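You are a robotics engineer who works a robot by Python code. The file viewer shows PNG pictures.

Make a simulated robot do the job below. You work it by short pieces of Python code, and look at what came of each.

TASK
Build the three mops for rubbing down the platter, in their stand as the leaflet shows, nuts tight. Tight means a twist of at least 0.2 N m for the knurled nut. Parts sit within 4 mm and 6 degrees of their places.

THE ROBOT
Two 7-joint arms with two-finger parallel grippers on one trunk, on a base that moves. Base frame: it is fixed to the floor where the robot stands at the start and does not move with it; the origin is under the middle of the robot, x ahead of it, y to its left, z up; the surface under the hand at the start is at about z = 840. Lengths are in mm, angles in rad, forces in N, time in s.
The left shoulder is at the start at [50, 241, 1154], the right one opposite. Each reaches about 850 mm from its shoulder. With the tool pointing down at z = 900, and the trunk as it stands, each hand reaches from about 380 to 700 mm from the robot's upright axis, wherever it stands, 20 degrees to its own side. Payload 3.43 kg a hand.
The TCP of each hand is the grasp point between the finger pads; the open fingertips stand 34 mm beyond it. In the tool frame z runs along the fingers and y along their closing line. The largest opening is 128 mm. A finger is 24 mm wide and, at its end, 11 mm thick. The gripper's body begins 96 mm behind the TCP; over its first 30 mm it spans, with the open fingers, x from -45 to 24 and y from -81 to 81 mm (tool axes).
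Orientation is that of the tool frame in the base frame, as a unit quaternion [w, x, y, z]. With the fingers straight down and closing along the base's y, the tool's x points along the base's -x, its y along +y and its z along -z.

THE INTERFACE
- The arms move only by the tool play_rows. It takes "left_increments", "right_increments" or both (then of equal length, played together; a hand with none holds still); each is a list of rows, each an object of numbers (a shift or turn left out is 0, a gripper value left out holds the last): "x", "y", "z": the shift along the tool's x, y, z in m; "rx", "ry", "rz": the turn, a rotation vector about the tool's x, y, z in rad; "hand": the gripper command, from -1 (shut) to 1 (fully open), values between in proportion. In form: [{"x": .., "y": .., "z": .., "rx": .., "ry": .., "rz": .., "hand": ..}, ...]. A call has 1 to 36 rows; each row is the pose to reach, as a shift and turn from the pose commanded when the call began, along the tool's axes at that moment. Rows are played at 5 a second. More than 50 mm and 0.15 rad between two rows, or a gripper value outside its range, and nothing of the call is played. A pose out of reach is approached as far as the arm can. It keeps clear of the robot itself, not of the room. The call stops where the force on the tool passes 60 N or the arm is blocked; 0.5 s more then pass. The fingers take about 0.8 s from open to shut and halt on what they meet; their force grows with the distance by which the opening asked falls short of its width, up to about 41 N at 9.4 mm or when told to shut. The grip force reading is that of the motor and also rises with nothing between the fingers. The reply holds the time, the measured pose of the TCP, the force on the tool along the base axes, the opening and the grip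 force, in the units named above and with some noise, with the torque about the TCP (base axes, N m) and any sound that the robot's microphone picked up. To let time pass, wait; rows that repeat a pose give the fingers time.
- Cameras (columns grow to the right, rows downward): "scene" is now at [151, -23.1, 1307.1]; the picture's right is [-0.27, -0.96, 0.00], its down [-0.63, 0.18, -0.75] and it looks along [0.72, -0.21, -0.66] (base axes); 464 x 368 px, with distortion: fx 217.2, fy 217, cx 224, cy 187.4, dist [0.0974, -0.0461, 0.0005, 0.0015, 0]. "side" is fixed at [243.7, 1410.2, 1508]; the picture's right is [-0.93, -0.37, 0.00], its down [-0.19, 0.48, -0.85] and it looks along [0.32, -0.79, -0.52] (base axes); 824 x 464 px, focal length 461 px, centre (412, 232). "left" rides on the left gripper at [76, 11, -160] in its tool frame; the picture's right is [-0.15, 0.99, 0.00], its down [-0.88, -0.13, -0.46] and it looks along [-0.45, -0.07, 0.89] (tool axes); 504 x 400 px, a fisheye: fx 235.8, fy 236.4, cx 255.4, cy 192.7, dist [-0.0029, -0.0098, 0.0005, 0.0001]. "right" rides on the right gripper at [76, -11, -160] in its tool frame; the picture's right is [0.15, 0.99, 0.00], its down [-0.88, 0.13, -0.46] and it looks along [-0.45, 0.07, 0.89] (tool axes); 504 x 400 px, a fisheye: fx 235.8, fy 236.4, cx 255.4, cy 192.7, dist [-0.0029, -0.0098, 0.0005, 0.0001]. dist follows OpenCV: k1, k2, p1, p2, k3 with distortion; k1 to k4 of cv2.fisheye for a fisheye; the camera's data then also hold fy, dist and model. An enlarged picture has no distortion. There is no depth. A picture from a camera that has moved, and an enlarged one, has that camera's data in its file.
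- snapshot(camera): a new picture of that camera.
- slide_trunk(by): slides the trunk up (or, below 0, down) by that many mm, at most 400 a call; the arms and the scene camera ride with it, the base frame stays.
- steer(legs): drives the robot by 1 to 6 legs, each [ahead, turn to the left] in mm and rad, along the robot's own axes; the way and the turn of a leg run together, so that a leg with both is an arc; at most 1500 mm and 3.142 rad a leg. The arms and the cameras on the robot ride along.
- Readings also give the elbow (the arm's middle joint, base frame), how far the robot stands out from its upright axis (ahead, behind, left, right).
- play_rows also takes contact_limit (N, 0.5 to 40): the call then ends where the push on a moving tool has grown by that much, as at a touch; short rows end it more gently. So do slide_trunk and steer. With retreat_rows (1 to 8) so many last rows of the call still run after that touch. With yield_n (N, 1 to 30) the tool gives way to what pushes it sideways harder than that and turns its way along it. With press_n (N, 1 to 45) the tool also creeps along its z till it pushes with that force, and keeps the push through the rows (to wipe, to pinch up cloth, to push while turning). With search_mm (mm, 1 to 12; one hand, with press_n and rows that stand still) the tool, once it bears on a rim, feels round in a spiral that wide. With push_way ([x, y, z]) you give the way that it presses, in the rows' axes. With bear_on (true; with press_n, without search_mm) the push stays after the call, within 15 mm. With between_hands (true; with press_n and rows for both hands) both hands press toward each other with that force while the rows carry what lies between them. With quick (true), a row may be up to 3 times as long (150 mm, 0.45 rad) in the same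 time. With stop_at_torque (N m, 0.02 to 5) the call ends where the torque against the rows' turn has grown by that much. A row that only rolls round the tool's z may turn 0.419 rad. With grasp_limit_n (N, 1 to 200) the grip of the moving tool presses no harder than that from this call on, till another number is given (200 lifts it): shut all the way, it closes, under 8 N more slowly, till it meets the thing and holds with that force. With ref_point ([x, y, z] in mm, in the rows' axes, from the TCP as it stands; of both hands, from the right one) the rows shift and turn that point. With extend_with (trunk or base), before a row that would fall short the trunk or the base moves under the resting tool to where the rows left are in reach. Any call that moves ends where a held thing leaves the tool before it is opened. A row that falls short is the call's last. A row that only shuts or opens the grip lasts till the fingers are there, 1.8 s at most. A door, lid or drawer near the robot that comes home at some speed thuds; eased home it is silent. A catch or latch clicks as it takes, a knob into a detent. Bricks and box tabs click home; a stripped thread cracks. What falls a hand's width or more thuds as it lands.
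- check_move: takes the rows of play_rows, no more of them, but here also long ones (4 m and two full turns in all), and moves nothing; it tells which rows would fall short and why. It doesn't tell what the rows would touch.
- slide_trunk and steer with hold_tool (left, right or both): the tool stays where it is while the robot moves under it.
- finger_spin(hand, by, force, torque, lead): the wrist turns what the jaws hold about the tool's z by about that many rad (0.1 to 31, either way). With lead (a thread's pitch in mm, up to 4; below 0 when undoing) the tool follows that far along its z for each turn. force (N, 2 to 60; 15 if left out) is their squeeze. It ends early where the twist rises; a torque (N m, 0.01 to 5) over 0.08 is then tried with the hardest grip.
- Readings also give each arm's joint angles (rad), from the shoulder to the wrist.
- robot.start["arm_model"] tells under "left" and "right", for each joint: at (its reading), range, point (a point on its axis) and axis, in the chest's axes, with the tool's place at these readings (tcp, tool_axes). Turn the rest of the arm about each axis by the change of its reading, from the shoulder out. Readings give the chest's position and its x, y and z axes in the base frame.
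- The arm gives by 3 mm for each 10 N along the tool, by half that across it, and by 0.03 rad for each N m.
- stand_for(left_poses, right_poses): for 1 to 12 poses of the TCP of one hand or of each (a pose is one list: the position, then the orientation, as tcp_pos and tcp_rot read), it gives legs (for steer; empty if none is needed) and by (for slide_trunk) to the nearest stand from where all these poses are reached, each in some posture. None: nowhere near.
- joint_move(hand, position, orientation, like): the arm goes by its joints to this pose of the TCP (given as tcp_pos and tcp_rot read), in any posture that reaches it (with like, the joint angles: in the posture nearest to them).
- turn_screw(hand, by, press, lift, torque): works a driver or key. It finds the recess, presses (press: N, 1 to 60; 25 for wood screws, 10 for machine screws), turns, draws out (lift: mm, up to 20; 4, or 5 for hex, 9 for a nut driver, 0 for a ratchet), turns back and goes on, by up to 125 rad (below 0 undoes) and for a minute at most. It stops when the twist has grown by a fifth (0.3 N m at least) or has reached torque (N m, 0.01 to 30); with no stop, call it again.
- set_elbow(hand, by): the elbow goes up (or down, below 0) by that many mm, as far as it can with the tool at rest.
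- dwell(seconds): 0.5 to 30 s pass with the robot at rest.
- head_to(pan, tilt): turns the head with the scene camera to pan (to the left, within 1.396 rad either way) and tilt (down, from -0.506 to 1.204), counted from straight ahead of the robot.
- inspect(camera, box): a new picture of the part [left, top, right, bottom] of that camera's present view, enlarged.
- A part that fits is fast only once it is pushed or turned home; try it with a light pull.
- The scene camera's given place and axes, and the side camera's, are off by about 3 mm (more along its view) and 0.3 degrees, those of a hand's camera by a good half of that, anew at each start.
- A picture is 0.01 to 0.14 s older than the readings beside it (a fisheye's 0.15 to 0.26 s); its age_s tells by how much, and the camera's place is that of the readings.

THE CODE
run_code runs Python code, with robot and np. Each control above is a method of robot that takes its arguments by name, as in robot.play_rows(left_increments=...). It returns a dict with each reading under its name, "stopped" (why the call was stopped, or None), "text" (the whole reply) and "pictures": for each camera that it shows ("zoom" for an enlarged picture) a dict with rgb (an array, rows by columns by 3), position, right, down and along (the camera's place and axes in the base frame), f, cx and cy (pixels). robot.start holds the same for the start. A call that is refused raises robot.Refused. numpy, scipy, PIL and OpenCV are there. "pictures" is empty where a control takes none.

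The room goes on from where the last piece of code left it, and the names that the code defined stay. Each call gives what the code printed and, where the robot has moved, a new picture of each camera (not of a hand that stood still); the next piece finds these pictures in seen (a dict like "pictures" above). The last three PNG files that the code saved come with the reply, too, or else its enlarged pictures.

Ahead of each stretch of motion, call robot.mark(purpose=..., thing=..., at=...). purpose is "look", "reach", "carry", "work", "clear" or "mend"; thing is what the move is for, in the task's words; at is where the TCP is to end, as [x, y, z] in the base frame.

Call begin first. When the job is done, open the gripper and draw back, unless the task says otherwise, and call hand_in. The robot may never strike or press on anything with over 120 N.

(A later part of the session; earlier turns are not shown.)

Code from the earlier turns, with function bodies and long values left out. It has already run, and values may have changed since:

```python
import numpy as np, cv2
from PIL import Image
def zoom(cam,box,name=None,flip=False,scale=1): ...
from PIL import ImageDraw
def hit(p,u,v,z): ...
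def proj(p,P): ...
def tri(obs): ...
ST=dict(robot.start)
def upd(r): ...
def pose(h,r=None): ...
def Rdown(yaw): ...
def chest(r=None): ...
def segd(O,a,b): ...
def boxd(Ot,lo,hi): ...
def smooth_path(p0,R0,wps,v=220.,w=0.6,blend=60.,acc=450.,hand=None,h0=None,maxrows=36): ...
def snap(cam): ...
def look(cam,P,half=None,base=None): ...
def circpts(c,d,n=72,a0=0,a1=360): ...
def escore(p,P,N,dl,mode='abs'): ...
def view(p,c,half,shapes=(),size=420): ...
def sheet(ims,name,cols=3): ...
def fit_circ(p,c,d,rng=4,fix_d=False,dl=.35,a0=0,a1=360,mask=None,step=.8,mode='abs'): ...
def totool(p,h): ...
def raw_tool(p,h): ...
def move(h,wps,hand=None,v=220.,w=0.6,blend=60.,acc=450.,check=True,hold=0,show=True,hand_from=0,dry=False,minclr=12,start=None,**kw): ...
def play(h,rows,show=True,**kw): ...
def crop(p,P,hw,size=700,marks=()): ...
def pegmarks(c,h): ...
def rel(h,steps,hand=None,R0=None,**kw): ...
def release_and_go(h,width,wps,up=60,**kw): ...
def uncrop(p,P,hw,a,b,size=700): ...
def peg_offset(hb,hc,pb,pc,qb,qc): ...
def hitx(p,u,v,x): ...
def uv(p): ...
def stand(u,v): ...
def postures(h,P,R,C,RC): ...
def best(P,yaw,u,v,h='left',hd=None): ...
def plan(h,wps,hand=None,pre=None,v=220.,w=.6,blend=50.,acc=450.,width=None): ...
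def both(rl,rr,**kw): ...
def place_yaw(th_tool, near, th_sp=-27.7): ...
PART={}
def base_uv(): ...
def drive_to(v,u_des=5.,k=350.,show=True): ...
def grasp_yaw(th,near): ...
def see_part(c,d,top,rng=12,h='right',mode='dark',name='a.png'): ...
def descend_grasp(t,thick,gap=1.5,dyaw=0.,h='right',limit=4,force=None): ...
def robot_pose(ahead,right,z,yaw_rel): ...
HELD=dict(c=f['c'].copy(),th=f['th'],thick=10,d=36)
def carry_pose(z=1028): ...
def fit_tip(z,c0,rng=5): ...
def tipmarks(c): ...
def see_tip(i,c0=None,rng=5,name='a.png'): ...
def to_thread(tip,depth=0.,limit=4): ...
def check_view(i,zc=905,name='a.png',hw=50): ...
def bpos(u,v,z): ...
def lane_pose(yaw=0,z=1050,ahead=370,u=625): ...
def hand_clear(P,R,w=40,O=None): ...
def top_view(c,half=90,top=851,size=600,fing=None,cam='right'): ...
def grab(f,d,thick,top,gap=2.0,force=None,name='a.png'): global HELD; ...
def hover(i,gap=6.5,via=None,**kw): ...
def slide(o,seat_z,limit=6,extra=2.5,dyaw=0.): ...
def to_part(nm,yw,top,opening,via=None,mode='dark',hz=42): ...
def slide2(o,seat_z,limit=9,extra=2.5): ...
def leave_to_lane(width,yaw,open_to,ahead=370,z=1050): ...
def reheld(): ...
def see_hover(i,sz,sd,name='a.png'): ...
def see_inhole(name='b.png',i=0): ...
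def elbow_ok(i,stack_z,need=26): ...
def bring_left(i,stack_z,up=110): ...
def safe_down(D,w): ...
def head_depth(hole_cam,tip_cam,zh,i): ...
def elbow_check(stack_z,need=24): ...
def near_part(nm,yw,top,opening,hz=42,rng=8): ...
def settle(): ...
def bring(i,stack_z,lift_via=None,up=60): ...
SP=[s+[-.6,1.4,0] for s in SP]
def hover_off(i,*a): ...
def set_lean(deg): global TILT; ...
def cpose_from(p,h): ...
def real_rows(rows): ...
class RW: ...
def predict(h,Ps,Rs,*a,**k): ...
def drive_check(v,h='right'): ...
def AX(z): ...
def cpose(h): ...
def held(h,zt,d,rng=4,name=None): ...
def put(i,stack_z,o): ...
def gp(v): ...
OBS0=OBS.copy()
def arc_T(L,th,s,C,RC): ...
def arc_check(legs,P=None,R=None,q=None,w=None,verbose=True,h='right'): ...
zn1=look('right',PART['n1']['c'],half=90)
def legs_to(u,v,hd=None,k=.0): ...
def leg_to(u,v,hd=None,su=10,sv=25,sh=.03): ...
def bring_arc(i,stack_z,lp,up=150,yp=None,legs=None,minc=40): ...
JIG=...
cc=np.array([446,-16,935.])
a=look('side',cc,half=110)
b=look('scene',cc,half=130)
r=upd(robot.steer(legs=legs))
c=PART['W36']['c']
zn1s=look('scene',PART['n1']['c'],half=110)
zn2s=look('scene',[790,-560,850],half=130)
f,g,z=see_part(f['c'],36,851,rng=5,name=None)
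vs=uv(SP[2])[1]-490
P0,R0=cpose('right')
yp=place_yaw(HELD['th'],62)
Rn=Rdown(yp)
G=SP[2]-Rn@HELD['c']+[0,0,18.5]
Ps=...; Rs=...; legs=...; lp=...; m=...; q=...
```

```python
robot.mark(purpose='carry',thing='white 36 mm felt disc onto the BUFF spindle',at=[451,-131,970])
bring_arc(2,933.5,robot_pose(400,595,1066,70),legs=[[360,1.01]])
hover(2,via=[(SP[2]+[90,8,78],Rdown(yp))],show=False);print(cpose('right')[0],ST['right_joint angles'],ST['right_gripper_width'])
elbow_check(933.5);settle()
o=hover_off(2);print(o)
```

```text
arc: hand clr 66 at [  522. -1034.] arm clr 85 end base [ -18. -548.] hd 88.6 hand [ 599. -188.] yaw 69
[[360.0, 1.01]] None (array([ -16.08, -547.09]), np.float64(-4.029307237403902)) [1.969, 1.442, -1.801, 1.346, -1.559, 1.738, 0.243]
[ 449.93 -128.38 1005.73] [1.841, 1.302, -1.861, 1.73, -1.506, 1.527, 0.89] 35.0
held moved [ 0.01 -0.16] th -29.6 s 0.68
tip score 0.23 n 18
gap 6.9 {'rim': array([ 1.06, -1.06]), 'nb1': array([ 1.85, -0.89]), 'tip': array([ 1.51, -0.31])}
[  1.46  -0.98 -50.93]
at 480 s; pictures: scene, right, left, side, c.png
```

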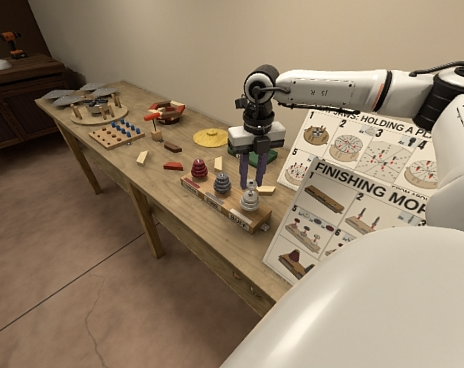

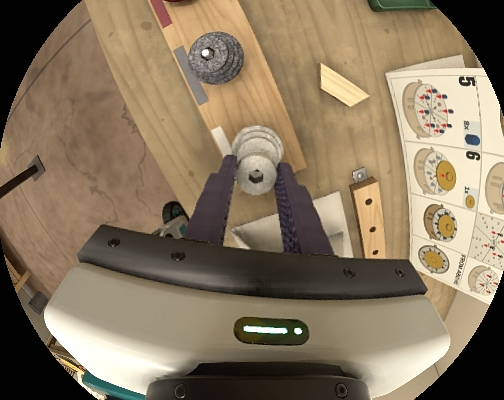

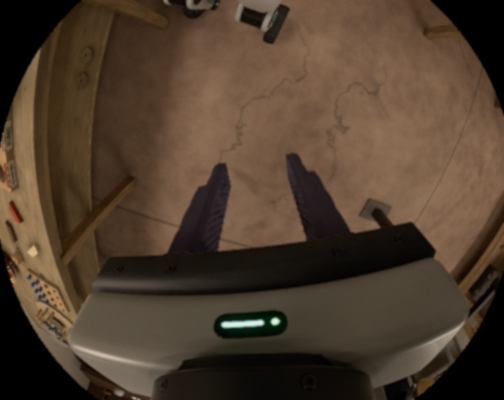

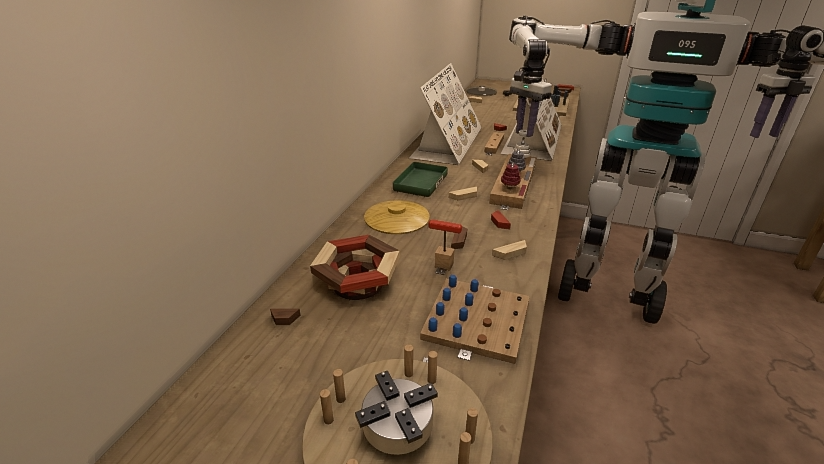

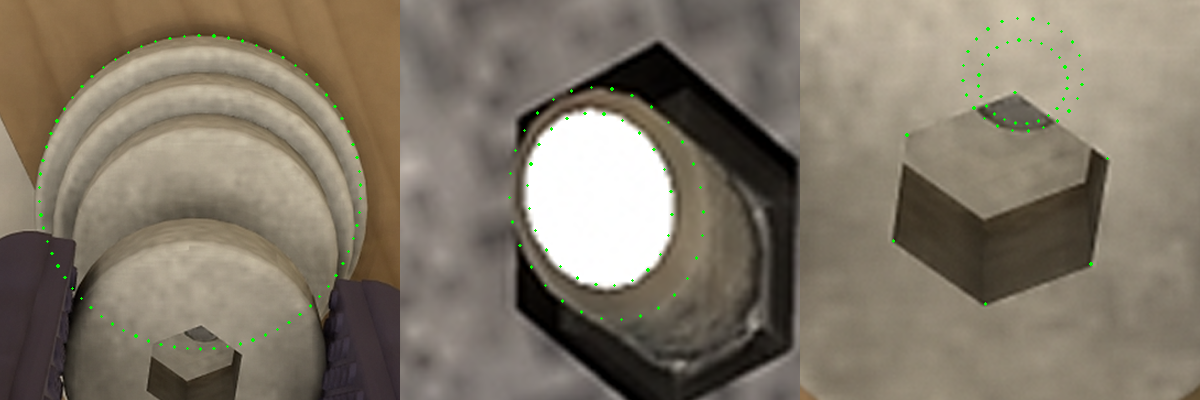

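```python
r=put(2,935.0,o)
```

```text
clr 66 stopped False F [0.3, -0.6, 0.8] above seat by -0.4 chest z 1232.7
at 482 s; pictures: scene, right, side, a.png
```

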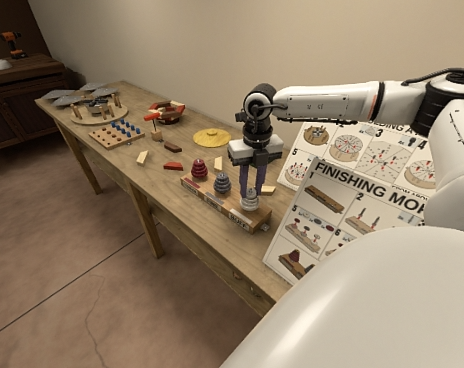

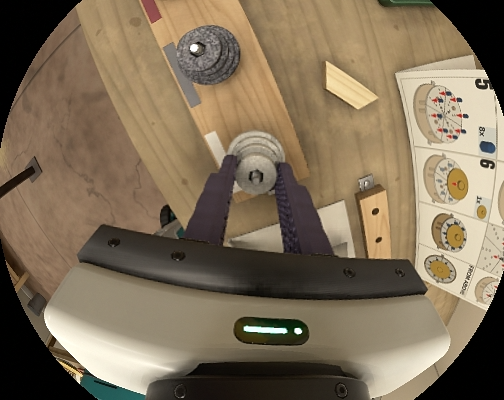

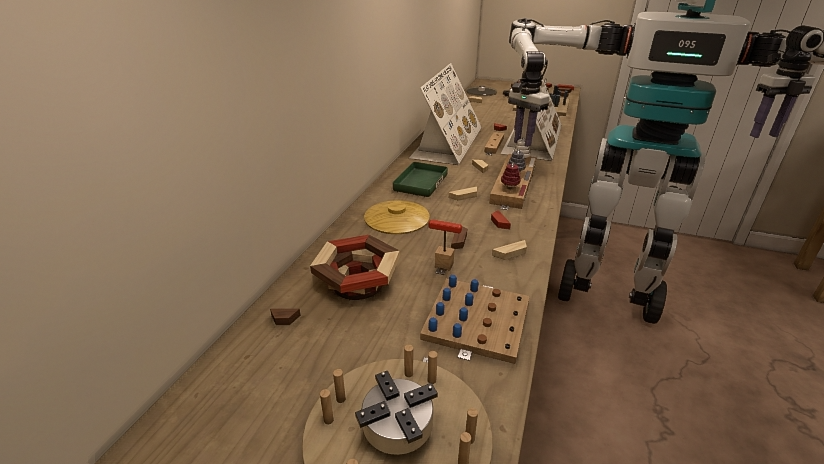

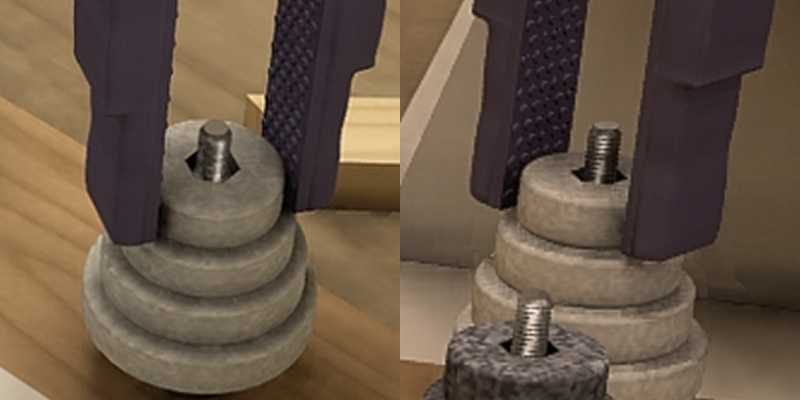

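```python
n1=PART['n1']['c']
sheet([crop(zn1,n1,30,500),crop(zn1s,n1,30,500),crop(zn2s,PART['n2']['c'],30,500),view(zn1,n1,110,[],500),Image.fromarray(zn1s['rgb']),Image.fromarray(zn2s['rgb'])],'a.png')
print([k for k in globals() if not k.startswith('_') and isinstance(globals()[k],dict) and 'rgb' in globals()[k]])
import os;print(sorted([x for x in os.listdir('.') if not x[0].isdigit()]))
```

```text
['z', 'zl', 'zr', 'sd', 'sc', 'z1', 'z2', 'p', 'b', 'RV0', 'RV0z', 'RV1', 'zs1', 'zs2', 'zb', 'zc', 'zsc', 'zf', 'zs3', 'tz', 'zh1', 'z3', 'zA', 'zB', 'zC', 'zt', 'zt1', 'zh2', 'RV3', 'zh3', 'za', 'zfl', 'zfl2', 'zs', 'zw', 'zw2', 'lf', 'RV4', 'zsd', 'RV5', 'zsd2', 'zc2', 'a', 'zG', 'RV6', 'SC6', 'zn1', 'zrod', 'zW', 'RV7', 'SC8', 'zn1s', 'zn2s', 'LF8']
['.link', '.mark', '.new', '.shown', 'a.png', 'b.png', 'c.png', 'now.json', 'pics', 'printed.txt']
at 482 s; pictures: a.png
```

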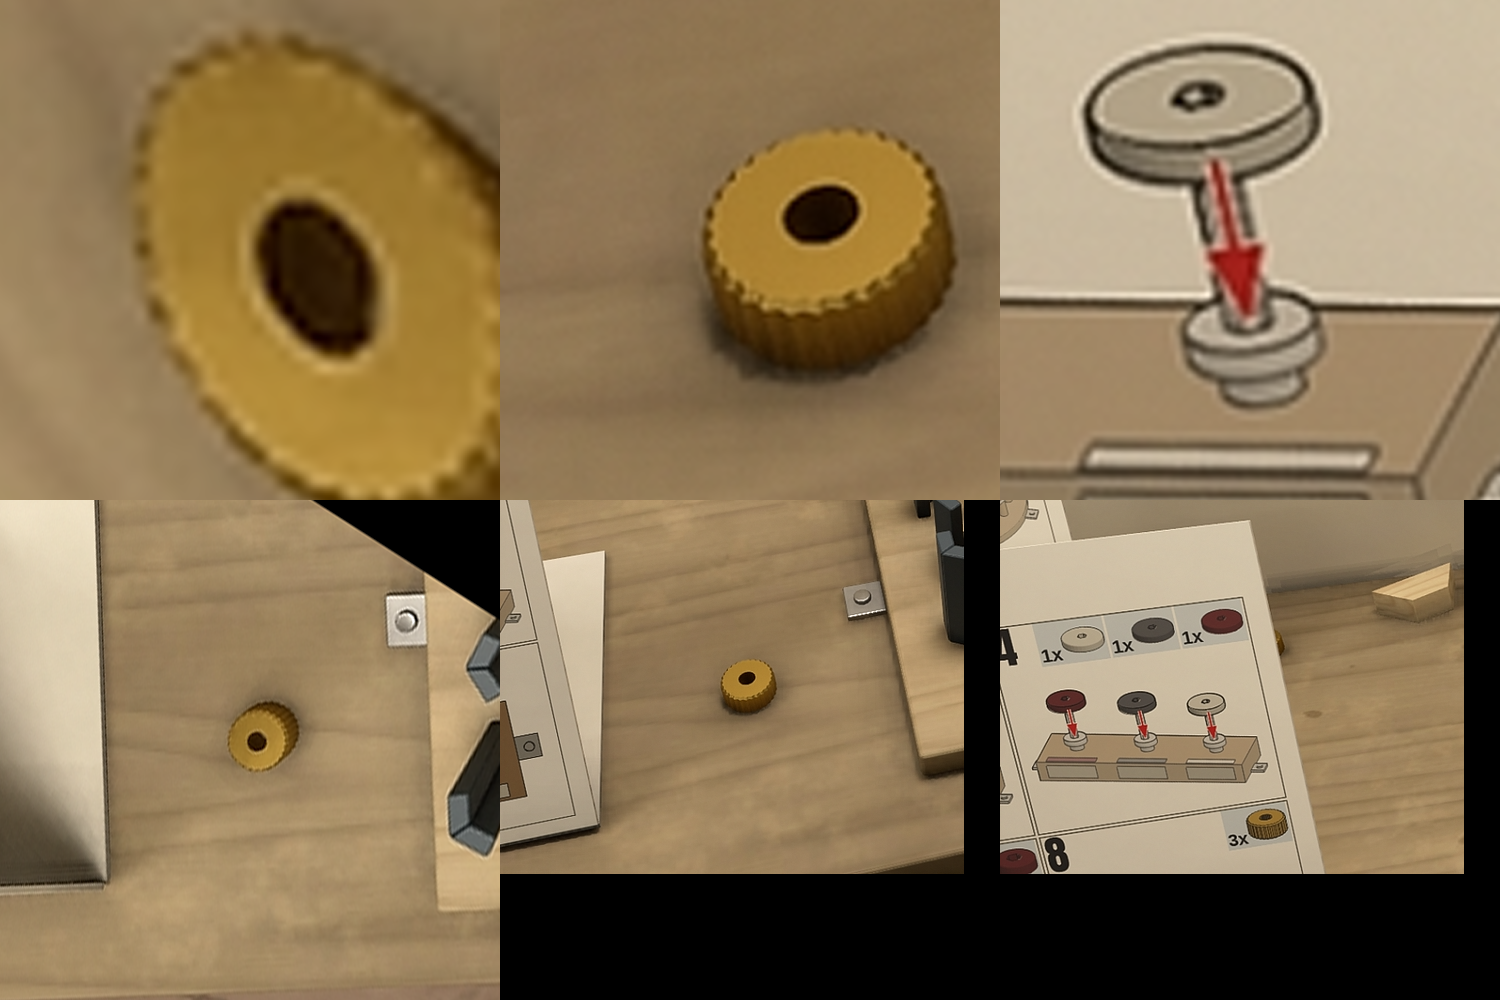

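```python
def hole_px(p,c,rad=22):
    u,v=proj(p,c)[0];k=rad*p['f']/np.linalg.norm(np.array(c)-p['position'])
    a=p['rgb'].astype(float);y0,y1,x0,x1=int(v-k),int(v+k),int(u-k),int(u+k);s=a[y0:y1,x0:x1]
    yel=(s[...,0]-s[...,2]>85)&(s[...,0]>140)
    from scipy import ndimage as ni
    fill=ni.binary_fill_holes(yel);h=fill&~yel;l,n=ni.label(h);j=1+np.argmax(ni.sum(h,l,range(1,n+1)));cy,cx=ni.center_of_mass(l==j)
    return x0+cx,y0+cy
a=hole_px(zn1,n1);b=hole_px(zn1s,n1);X=tri([(zn1,*a),(zn1s,*b)]);print(X)
for p,px in((zn1,a),(zn1s,b)):
    for zt in(849,851):
        c=hit(p,*px,zt);g=fit_circ(p,c,26,1);g2=fit_circ(p,c,8,1);print(zt,c,g['d'],g2['d'])
c=hit(zn1s,*b,849.5)
sheet([crop(zn1s,c,25,600,[circpts(c,26)[0],circpts(c-[0,0,10],26)[0]]),crop(zn1,hit(zn1,*a,849.5),25,600,[circpts(hit(zn1,*a,849.5),26)[0],circpts(hit(zn1,*a,849.5)-[0,0,10],26)[0]])],'a.png')
PART['n1']['c']=(c+hit(zn1,*a,849.5))/2
for nm in('n1','n2','n3'):
    c=PART[nm]['c'];print(nm,c,uv(c),[(yw,int(hand_clear(np.r_[c[:2],875],Rdown(yw),42,np.r_[OBS0,JIG])),int(hand_clear(np.r_[c[:2],960],Rdown(yw),42,np.r_[OBS0,JIG]))) for yw in range(-180,180,15)])
```

```text
(array([ 441.1 , -755.75,  854.14]), [2.3030643759582965, 2.30306437595835])
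849 [ 439.12 -750.63  849.  ] 26.085034662846986 8.479164534177528
851 [ 439.99 -751.65  851.  ] 25.954416956109633 8.429687792347785
849 [ 444.32 -757.26  849.  ] 25.16378848072707 8.643829741663634
851 [ 442.56 -757.52  851.  ] 26.50845668712393 8.611993734187754
n1 [ 441.61 -754.1   849.5 ] [ 411.4 -771. ] [(-180, 0, 20), (-165, 0, 17), (-150, 7, 19), (-135, 14, 26), (-120, 11, 32), (-105, 16, 28), (-90, 18, 27), (-75, 13, 17), (-60, 8, 0), (-45, 0, 0), (-30, 0, 0), (-15, 0, 3), (0, 0, 20), (15, 0, 6), (30, 0, 0), (45, 0, 0), (60, 0, 9), (75, 0, 30), (90, 11, 38), (105, 18, 17), (120, 8, 0), (135, 0, 0), (150, 0, 0), (165, 0, 3)]
n2 [ 740.66 -557.19  853.  ] [ 718.01 -586.09] [(-180, 0, 0), (-165, 0, 7), (-150, 0, 10), (-135, 0, 15), (-120, 2, 22), (-105, 1, 27), (-90, 0, 18), (-75, 1, 0), (-60, 0, 1), (-45, 0, 0), (-30, 0, 1), (-15, 0, 2), (0, 0, 0), (15, 0, 0), (30, 0, 0), (45, 0, 7), (60, 0, 22), (75, 3, 29), (90, 12, 18), (105, 1, 0), (120, 0, 1), (135, 0, 0), (150, 0, 1), (165, 0, 2)]
n3 [ 834.8  -567.48  853.  ] [ 811.67 -600.1 ] [(-180, 0, 0), (-165, 0, 0), (-150, 0, 0), (-135, 0, 0), (-120, 0, 0), (-105, 0, 0), (-90, 0, 0), (-75, 0, 0), (-60, 0, 0), (-45, 0, 0), (-30, 0, 0), (-15, 0, 0), (0, 0, 0), (15, 0, 0), (30, 0, 0), (45, 0, 0), (60, 0, 0), (75, 0, 0), (90, 0, 0), (105, 0, 0), (120, 0, 0), (135, 0, 0), (150, 0, 0), (165, 0, 0)]
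at 482 s; pictures: a.png
```

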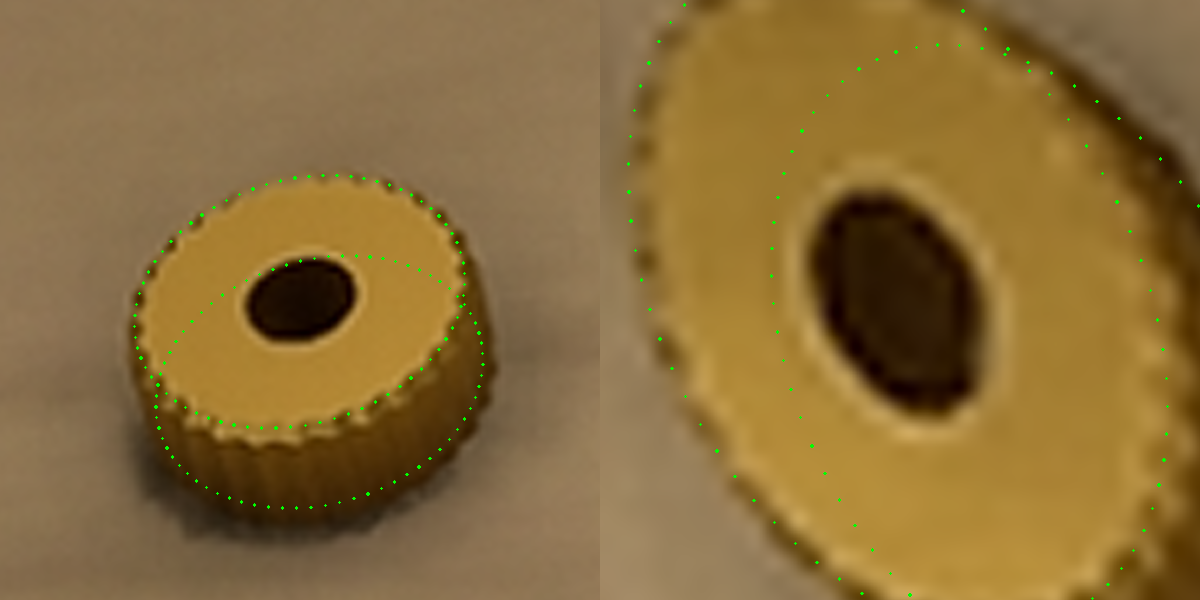

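```python
for nm in('n1','n2','n3'): PART[nm]['c'][2]=851.
PART['n1']['c']=np.array([440.5,-752.5,851.])
P0,R0=cpose('right');lp=robot_pose(370,610,1060,90)
Ps,Rs,_=smooth_path(P0,R0,[(P0+[0,0,55],R0),lp],220,.6,[18,50],450)
hc,ac,mg,q=predict('right',Ps,Rs,42)
c=PART['n2']['c']
for yw in(82,85,88,91,94): print(yw,[int(hand_clear(np.r_[c[:2],z],Rdown(yw),42)) for z in(875,890,917,950,980,1020)])
for legs in([[-400,0.]],[[-450,0.]],[[-430,-.15]],[[-480,0.]]):
    m,C,RC,P,R=arc_check(legs,*lp,q,42)
    G=c+[0,0,24];Rn=Rdown(88)
    Ps,Rs,_=smooth_path(P,R,[(G+[-20,-20,104],Rn),(G+[0,0,42],Rn),(G,Rn)],220,.6,40,450)
    predict('right',Ps,Rs,42,q0=q,C=C,RC=RC)
```

```text
pred: rows 9 hand clr 69 arm clr 71 margin 0.25 [ 1.96  1.53 -1.78  1.4  -1.59  1.76 -0.14] [ 557. -483. 1241.]
82 [12, 18, 24, 26, 29, 33]
85 [12, 18, 21, 23, 25, 30]
88 [12, 18, 19, 20, 21, 27]
91 [12, 16, 16, 16, 16, 24]
94 [12, 13, 12, 12, 12, 22]
arc: hand clr 44 at [ 589. -619.] arm clr 76 end base [ -45. -945.] hd 88.3 hand [ 589. -619.] yaw 88
pred: rows 9 hand clr 13 arm clr 30 margin -0.31 [ 1.54  0.99 -2.88  0.4  -0.23  1.16 -0.92] [ 496. -737. 1208.]
arc: hand clr 41 at [ 586. -668.] arm clr 76 end base [ -49. -995.] hd 88.3 hand [ 586. -668.] yaw 88
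pred: rows 9 hand clr 13 arm clr -21 margin -0.17 [ 1.15  0.83 -2.73 -0.14 -0.05  1.42 -0.94] [ 463. -772. 1129.]
arc: hand clr 56 at [ 600. -716.] arm clr 76 end base [ -79. -971.] hd 79.7 hand [ 597. -743.] yaw 80
pred: rows 10 hand clr 13 arm clr -13 margin -0.06 [ 1.33  0.74 -2.63  0.08 -0.25  1.31 -0.95] [ 443. -782. 1159.]
arc: hand clr 39 at [ 584. -698.] arm clr 76 end base [  -51. -1025.] hd 88.3 hand [ 584. -698.] yaw 88
pred: rows 9 hand clr 13 arm clr -5 margin -0.23 [ 1.29  0.83 -2.8   0.05 -0.06  1.34 -0.93] [ 462. -789. 1155.]
at 482 s; pictures: none, as the robot has not moved
```

```python
for legs in([[-260,0.07]],[[-300,0.07]],[[-340,0.07]],[[-300,.14]],[[-340,.14]],[[-380,.14]]):
    m,C,RC,P,R=arc_check(legs,*lp,q,42)
    G=c+[0,0,24];Rn=Rdown(85)
    Ps,Rs,_=smooth_path(P,R,[(G+[-20,-20,104],Rn),(G+[0,0,42],Rn),(G,Rn)],220,.6,40,450)
    predict('right',Ps,Rs,42,q0=q,C=C,RC=RC)
print(robot.start['arm_model']['right'])
```

```text
arc: hand clr 38 at [ 584. -436.] arm clr 76 end base [ -26. -806.] hd 92.3 hand [ 584. -436.] yaw 92
pred: rows 10 hand clr 13 arm clr 44 margin 0.25 [ 1.96  1.77 -2.27  1.07 -1.48  1.25 -0.56] [ 553. -773. 1203.]
arc: hand clr 37 at [ 582. -476.] arm clr 76 end base [ -28. -846.] hd 92.3 hand [ 582. -476.] yaw 92
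pred: rows 10 hand clr 13 arm clr 44 margin 0.25 [ 1.79  1.6  -2.28  0.96 -1.28  1.18 -0.57] [ 555. -766. 1221.]
arc: hand clr 36 at [ 581. -516.] arm clr 76 end base [ -29. -886.] hd 92.3 hand [ 581. -516.] yaw 92
pred: rows 9 hand clr 13 arm clr 44 margin 0.26 [ 1.6   1.45 -2.19  0.8  -1.13  1.16 -0.61] [ 548. -759. 1223.]
arc: hand clr 19 at [ 565. -434.] arm clr 76 end base [ -17. -846.] hd 96.3 hand [ 565. -434.] yaw 96
pred: rows 11 hand clr 13 arm clr 44 margin 0.25 [ 1.98  1.79 -2.27  1.05 -1.5   1.27 -0.53] [ 559. -780. 1199.]
arc: hand clr 19 at [ 565. -474.] arm clr 76 end base [ -17. -886.] hd 96.3 hand [ 565. -474.] yaw 96
pred: rows 10 hand clr 13 arm clr 44 margin 0.25 [ 1.82  1.62 -2.31  0.93 -1.27  1.18 -0.54] [ 560. -772. 1220.]
arc: hand clr 20 at [ 565. -514.] arm clr 76 end base [ -17. -926.] hd 96.3 hand [ 565. -514.] yaw 96
pred: rows 10 hand clr 13 arm clr 44 margin 0.26 [ 1.6   1.45 -2.21  0.77 -1.1   1.16 -0.59] [ 552. -763. 1222.]
{'at': [-0.09617, 1.95861, 0.53285, 1.95198, -1.04144, 1.78984, -2.57541], 'range': [[-1.15192, 2.96706], [-0.40143, 2.56563], [-2.56563, 2.56563], [0.03491, 2.51327], [-2.86234, 2.86234], [-2.00713, 2.00713], [-3.00197, 3.00197]], 'point': [[50.0, -176.7, 0.0], [50.0, -241.1, 0.0], [53.4, -327.2, 35.0], [79.3, -524.3, 124.4], [165.8, -489.9, 155.1], [334.0, -383.2, 199.5], [334.0, -383.2, 144.5]], 'axis': [[0.0, -1.0, 0.0], [-0.9954, 0.0, 0.096], [0.0363, -0.9257, 0.3764], [-0.429, 0.3257, 0.8425], [0.8243, 0.5227, 0.2177], [-0.5355, 0.8445, 0.0002], [0.0003, 0.0004, -1.0]], 'slides': [False, False, False, False, False, False, False], 'tcp': [334.0, -383.2, -36.5], 'tool_axes': [[-1.0, 0.0009, -0.0003], [0.0009, 1.0, 0.0004], [0.0003, 0.0004, -1.0]]}
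at 482 s; pictures: none, as the robot has not moved
```

```python
robot.mark(purpose='clear',thing='white 36 mm felt disc',at=[451,-131,1030])
release_and_go('right',50,[(bpos(590,-170,1055),Rdown(75)),robot_pose(310,645,1060,86)],up=55,hand2=42,show=False)
cc=np.array([451,-131,925.]);a=look('side',cc,half=70);b=look('scene',cc,half=70);sheet([crop(a,cc,60,500),crop(b,cc,60,500)],'b.png')
robot.mark(purpose='reach',thing='first knurled nut',at=[741,-557,873])
legs=[[-300,.07]]
m,*_=arc_check(legs)
if m<40: raise RuntimeError('arc clearance')
r=upd(robot.steer(legs=legs));print(r['stopped'],base_uv(),cpose('right')[0],r['right_joint angles'],r['right_elbow'])
def obs_over(p,name=None,sel=None,size=None):
    im=Image.fromarray(p['rgb']);k=1 if size is None else size/im.width
    if size: im=im.resize((size,int(im.height*k)),Image.LANCZOS)
    d=ImageDraw.Draw(im);O=OBS0 if sel is None else sel
    for a,b in proj(p,O):
        a,b=(a+.5)*k-.5,(b+.5)*k-.5
        if 0<a<im.width and 0<b<im.height: d.ellipse([a-1,b-1,a+1,b+1],fill=(0,255,0))
    if name: im.save(name)
    return im
UVO=np.array([uv(p) for p in OBS0])
E2=OBS0[(UVO[:,1]<-528)&(UVO[:,1]>-545)&(UVO[:,0]>640)&(UVO[:,0]<880)];E1=OBS0[(UVO[:,1]<-690)&(UVO[:,1]>-705)&(UVO[:,0]<600)]
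print(len(E1),len(E2))
RV9=snap('right');obs_over(RV9,'a.png',np.r_[E1,E2],1008)
```

```text
pred: rows 10 hand clr 73 arm clr 59 margin 0.18 [ 2.01  1.7  -1.74  1.44 -1.66  1.83 -0.19] [ 556. -529. 1222.]
  cpose [ 657.03 -255.3  1060.84] yaw 84.32 tilt [ 0.14 -0.17]
arc: hand clr 63 at [ 616. -535.] arm clr 57 end base [ -28. -845.] hd 92.3 hand [ 616. -535.] yaw 88
None (array([ -26.87, -849.6 ]), np.float64(-0.26998952307667823)) [ 638.11 -517.15 1060.02] [1.927, 1.686, -1.655, 1.442, -1.655, 1.836, -0.188] [555.9, -793.6, 1222.9]
42 64
at 487 s; pictures: scene, right, left, side, b.png, a.png
```

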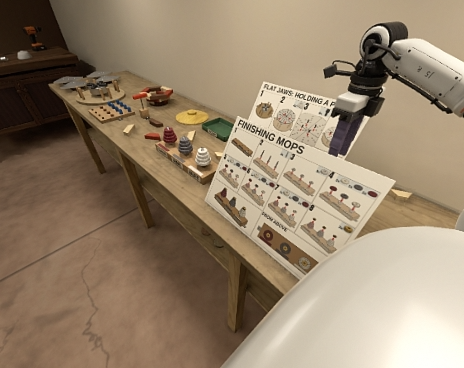

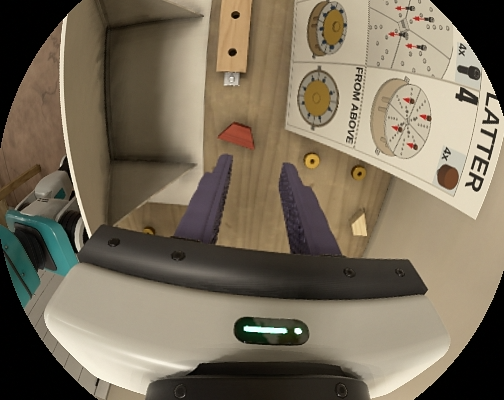

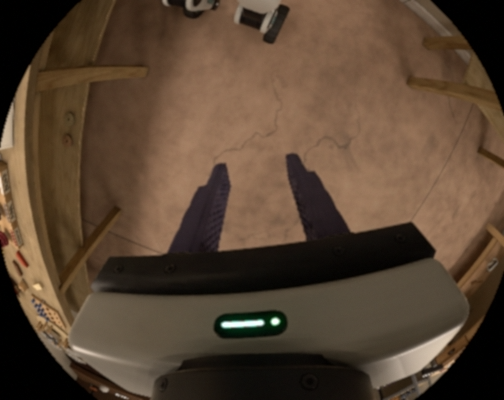

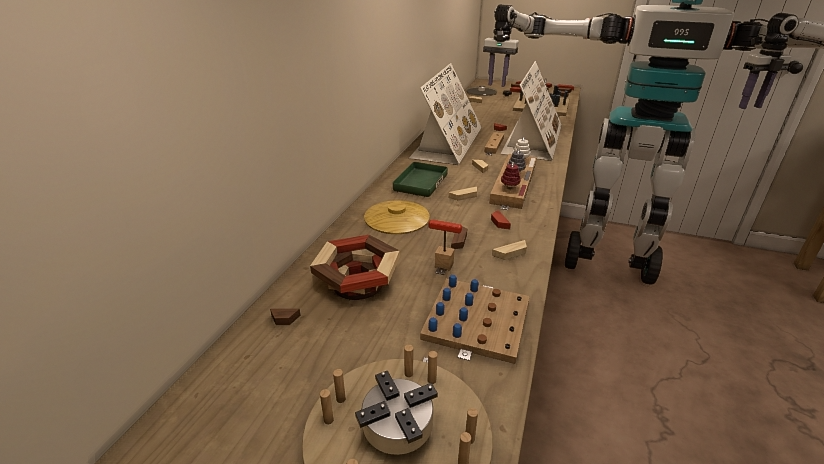

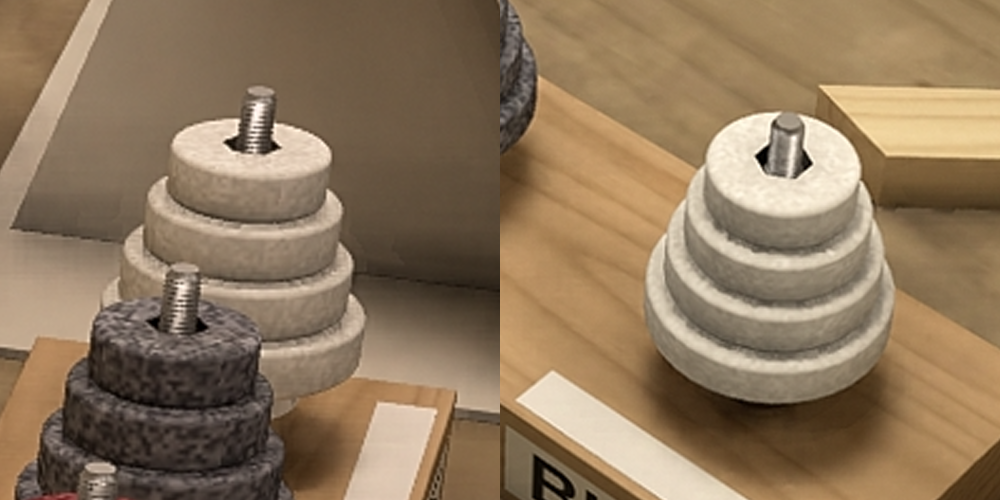

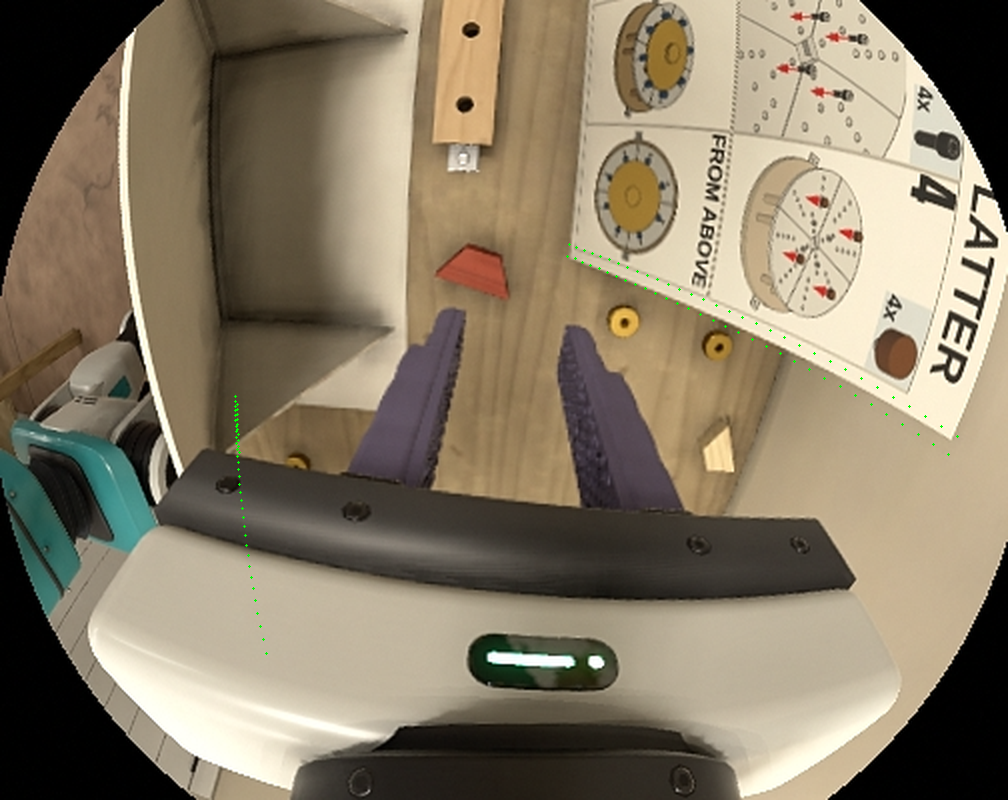

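```python
def see_nut(c,top=851,name=None,cam='right',rad=20):
    z=look(cam,[c[0],c[1],top],half=28)
    px=hole_px(z,np.r_[c[:2],top],rad);c1=hit(z,*px,top)
    g=fit_circ(z,c1,8.5,.8,step=.4);g2=fit_circ(z,g['c'],25.6,.8,step=.4)
    P,R=cpose('right');print('nut hole',g['c'],'d %.2f'%g['d'],'rim',g2['c'],'d %.2f'%g2['d'],'tool',R.T@(g['c']-P))
    im=view(z,g['c'],20,[circpts(g['c'],g['d'])[0],circpts(g2['c'],g2['d'])[0]],450)
    if name: im.save(name)
    return g,g2,im
ims=[]
for nm in('n2','n3'):
    g,g2,im=see_nut(PART[nm]['c']);ims.append(im);PART[nm]['c']=g['c'];print(uv(g['c']))
sheet(ims,'a.png')
c=PART['n2']['c'];Rn=Rdown(85);G=np.r_[c[:2],851+24+36]-Rn@np.r_[AX(60),0]
wps=[(G+[-45,-22,105],Rn),(G+[-8,-8,45],Rn),(G,Rn)]
move('right',wps,blend=40,dry=True)
print([int(hand_clear(np.r_[G[:2],z],Rn,42)) for z in(873,890,911,950)])
Ot=(OBS0-np.r_[G[:2],873])@Rn;w=42
print(boxd(Ot,[-27,-85,-165],[27,85,-96]),boxd(Ot,[-47,-25,-150],[0,25,-90]),boxd(Ot,[30,-36,-215],[108,14,-140]),segd(Ot,np.array([0,0,-160.]),np.array([0,0,-240.]))-55)
```

```text
nut hole [ 742.12 -560.51  851.  ] d 8.73 rim [ 742.1 -560.5  851. ] d 24.93 tool [-39.09 104.77 209.49]
[ 719.34 -589.47]
nut hole [ 836.8  -571.04  851.  ] d 8.69 rim [ 835.88 -570.5   851.  ] d 26.31 tool [-46.22 199.76 209.84]
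[ 813.53 -603.74]
pred: rows 8 hand clr 24 arm clr 62 margin 0.19 [ 1.8   1.65 -2.08  1.02 -1.44  1.32 -0.53] [ 556. -786. 1218.]
every row is in reach
[13, 20, 24, 25]
22.03303197854719 48.68288020387172 17.24444029182396 13.806937783400357
at 487 s; pictures: scene, side, a.png
```

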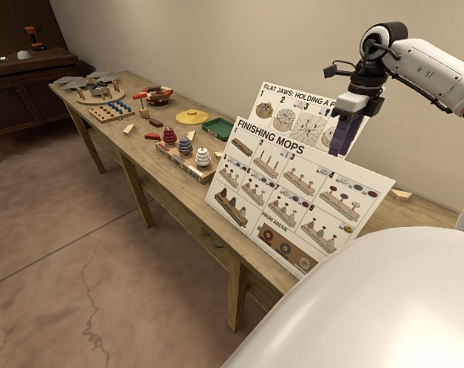

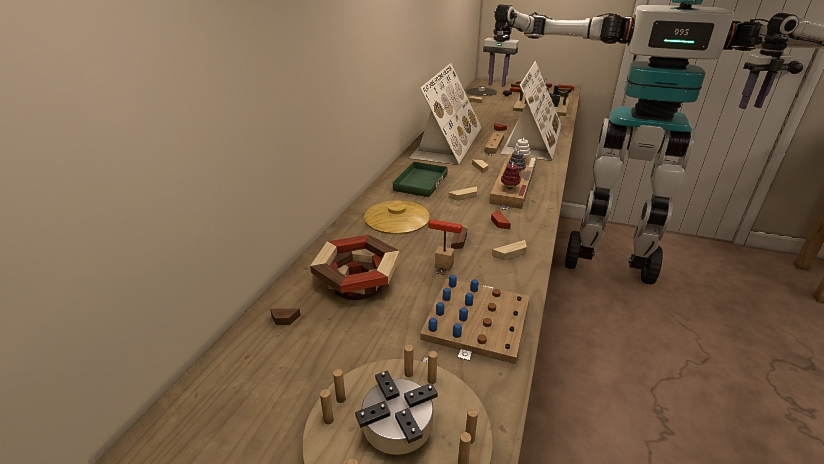

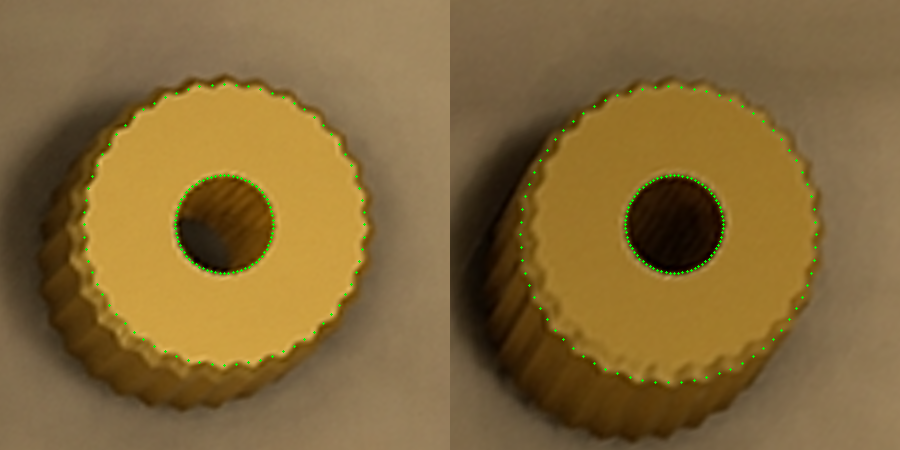

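```python
move('right',wps,blend=40,v=170,show=True);settle()
g,g2,im=see_nut(c);RV10=snap('right')
z=look('side',[742,-560,1000],half=170)
sheet([im,obs_over(RV10,None,E2,504),Image.fromarray(z['rgb'])],'a.png')
zn3=look('right',PART['n3']['c']+[0,0,20],half=110);Image.fromarray(zn3['rgb']).save('b.png')
def nut_thick(z,c):
    cam=np.array(z['position']);a=cam[:2]-c[:2];a/=np.linalg.norm(a);o=[]
    for t in np.arange(8,16,.25):
        P,N=circpts(c-[0,0,t],25.8,120);m=N[:,:2]@a>.6;o.append((escore(z,P[m],N[m],.4),t))
    return sorted(o)[-3:]
print(nut_thick(look('right',g['c'],half=28),g['c']))
```

```text
pred: rows 9 hand clr 24 arm clr 62 margin 0.19 [ 1.8   1.65 -2.08  1.02 -1.44  1.32 -0.53] [ 556. -786. 1218.]
t 490.1 stopped: None
  right [ 742.1 -558.8  917. ] yaw 85.5 z-axis [ 0.23 -0.25] w 42.8 gf 0.0 F [0.1, 0.1, 0.0] T [-0.02, 0.02, 0.0] 
     q [1.702, 1.648, -1.977, 1.012, -1.436, 1.333, -0.534] elb [554.0, -783.8, 1219.2]
  base [5.4, -852.6, 1.604] chest [6.8, -850.2, 1229.4] out [392.0, 280.0, 574.0, 812.0]
  cpose [ 740.35 -557.95  915.3 ] yaw 85.24 tilt [ 0.14 -0.22] err [-0.   1.5  4.3]
nut hole [ 742.51 -558.32  851.  ] d 8.76 rim [ 742.51 -558.32  851.  ] d 25.10 tool [-0.02  2.09 64.48]
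[(np.float32(0.17287083), np.float64(15.0)), (np.float32(0.17291619), np.float64(14.5)), (np.float32(0.17394741), np.float64(14.75))]
at 491 s; pictures: scene, right, side, b.png
```

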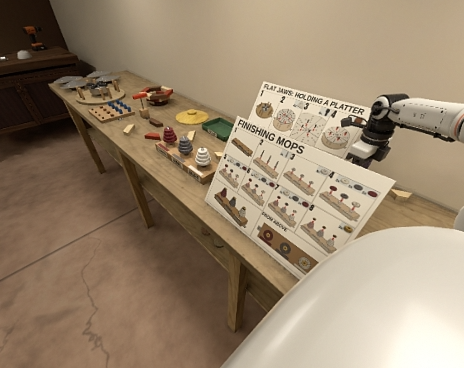

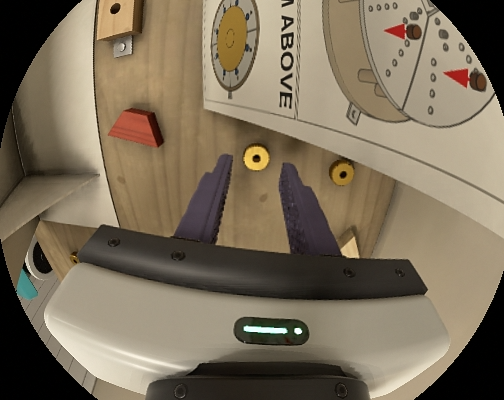

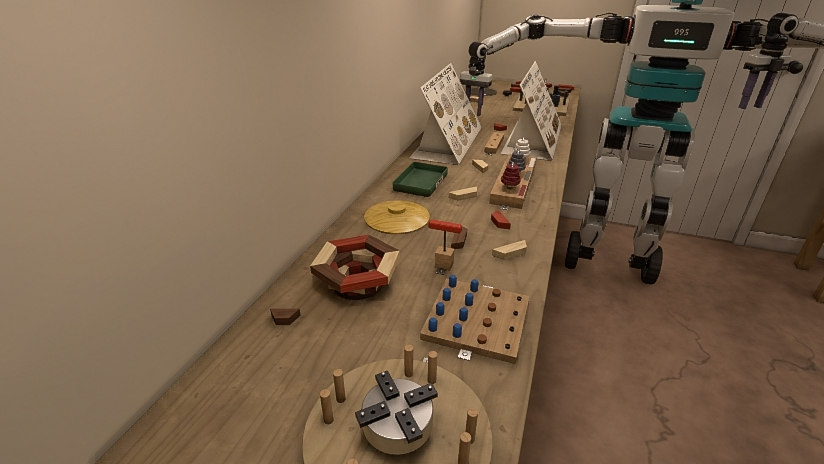

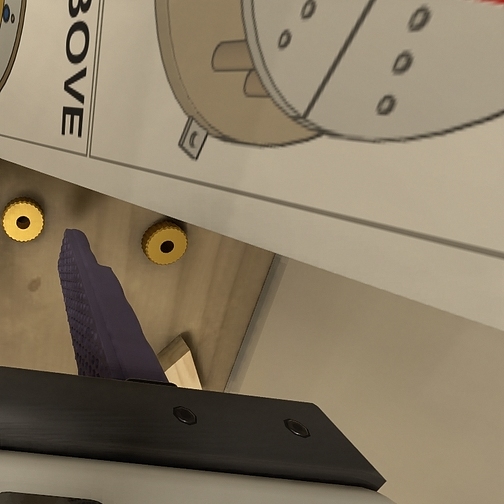

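```python
g,g2,im=see_nut(g['c'],853)
z=look('right',g['c'],half=28);c=g['c'];print(nut_thick(z,c))
sheet([crop(z,c,22,600,[circpts(c,25)[0],circpts(c-[0,0,13.3],26)[0],circpts(c-[0,0,.7],26)[0]]),obs_over(RV10,None,E2,756)],'a.png')
print(chest()[0],pose('right')[0],cpose('right')[0])
```

```text
nut hole [ 742.45 -557.63  853.  ] d 8.68 rim [ 742.45 -557.61  853.  ] d 24.87 tool [ 0.66  1.97 62.48]
[(np.float32(0.19685121), np.float64(13.75)), (np.float32(0.19838017), np.float64(14.25)), (np.float32(0.1987436), np.float64(14.0))]
[   6.8 -850.2 1229.4] [ 742.  -558.7  917.1] [ 740.3  -557.91  915.48]
at 491 s; pictures: a.png
```

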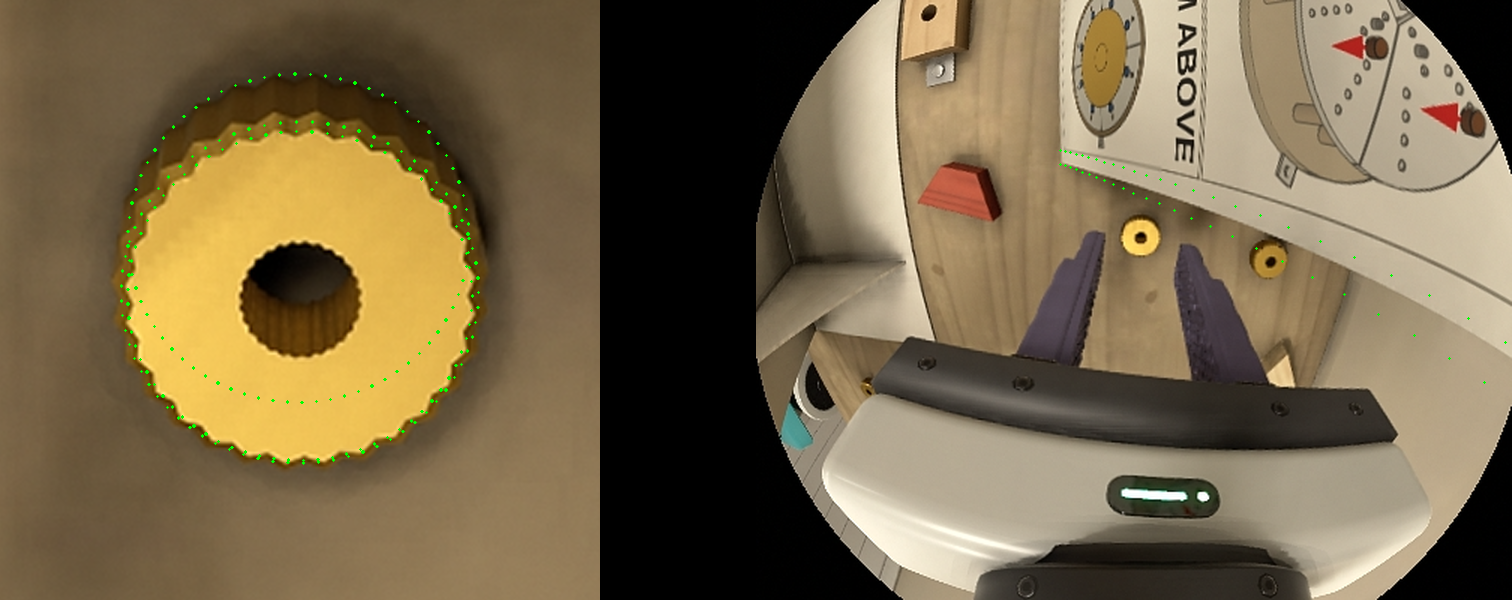

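```python
def held_nut(zt,name=None,c0=None):
    z=zoom('right',[213,130,297,214]);t=totool(z,'right')
    c0=np.array([*AX(zt),zt]) if c0 is None else c0
    g=fit_circ(t,c0,8.6,2.8,step=.4);g2=fit_circ(t,g['c'],24.9,.4,step=.4)
    print('held nut',g['c'],'d %.2f'%g['d'],'rim',g2['c'][:2],'d %.2f'%g2['d'],'off axis',g['c'][:2]-AX(zt))
    im=view(t,g['c'],20,[circpts(g['c'],g['d'])[0],circpts(g2['c'],g2['d'])[0]],504)
    if name: sheet([im,Image.fromarray(z['rgb'])],name)
    return g,g2,im
def grab_nut(c,gap=4.,name='b.png'):
    global HELD
    P,R=cpose('right');t=R.T@(c-P)
    r=descend_grasp(t,14,gap=gap,force=200)
    if r['stopped'] or abs(r['right_gripper_width']-24)>3: raise RuntimeError('grasp check')
    P,R=cpose('right');g,g2,im=held_nut(P[2]-853,name)
    HELD=dict(c=g['c'].copy(),th=0.,thick=14,d=26)
grab_nut(g['c'])
```

```text
shift [1.56 0.11] 38.980872884510475
t 493.7 stopped: None
  right [ 741.2 -557.4  876.3] yaw 85.2 z-axis [ 0.32 -0.18] w 25.8 gf 40.6 F [-0.5, -0.5, 0.7] T [-0.01, 0.0, 0.0] 
     q [1.597, 1.58, -2.079, 0.942, -1.279, 1.189, -0.572] elb [552.4, -767.7, 1217.6]
  base [5.4, -852.6, 1.604] chest [6.8, -850.1, 1229.4] out [392.0, 280.0, 574.0, 814.0]
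  TEXT: ["right joints allow a turn about the tool's z of: [3.491, -2.269]"]
  cpose [ 741.6  -556.7   875.35]
held nut [-1.17  1.54 22.35] d 8.65 rim [-1.19  1.57] d 24.73 off axis [-0.27 -0.17]
at 494 s; pictures: scene, right, side, b.png
```

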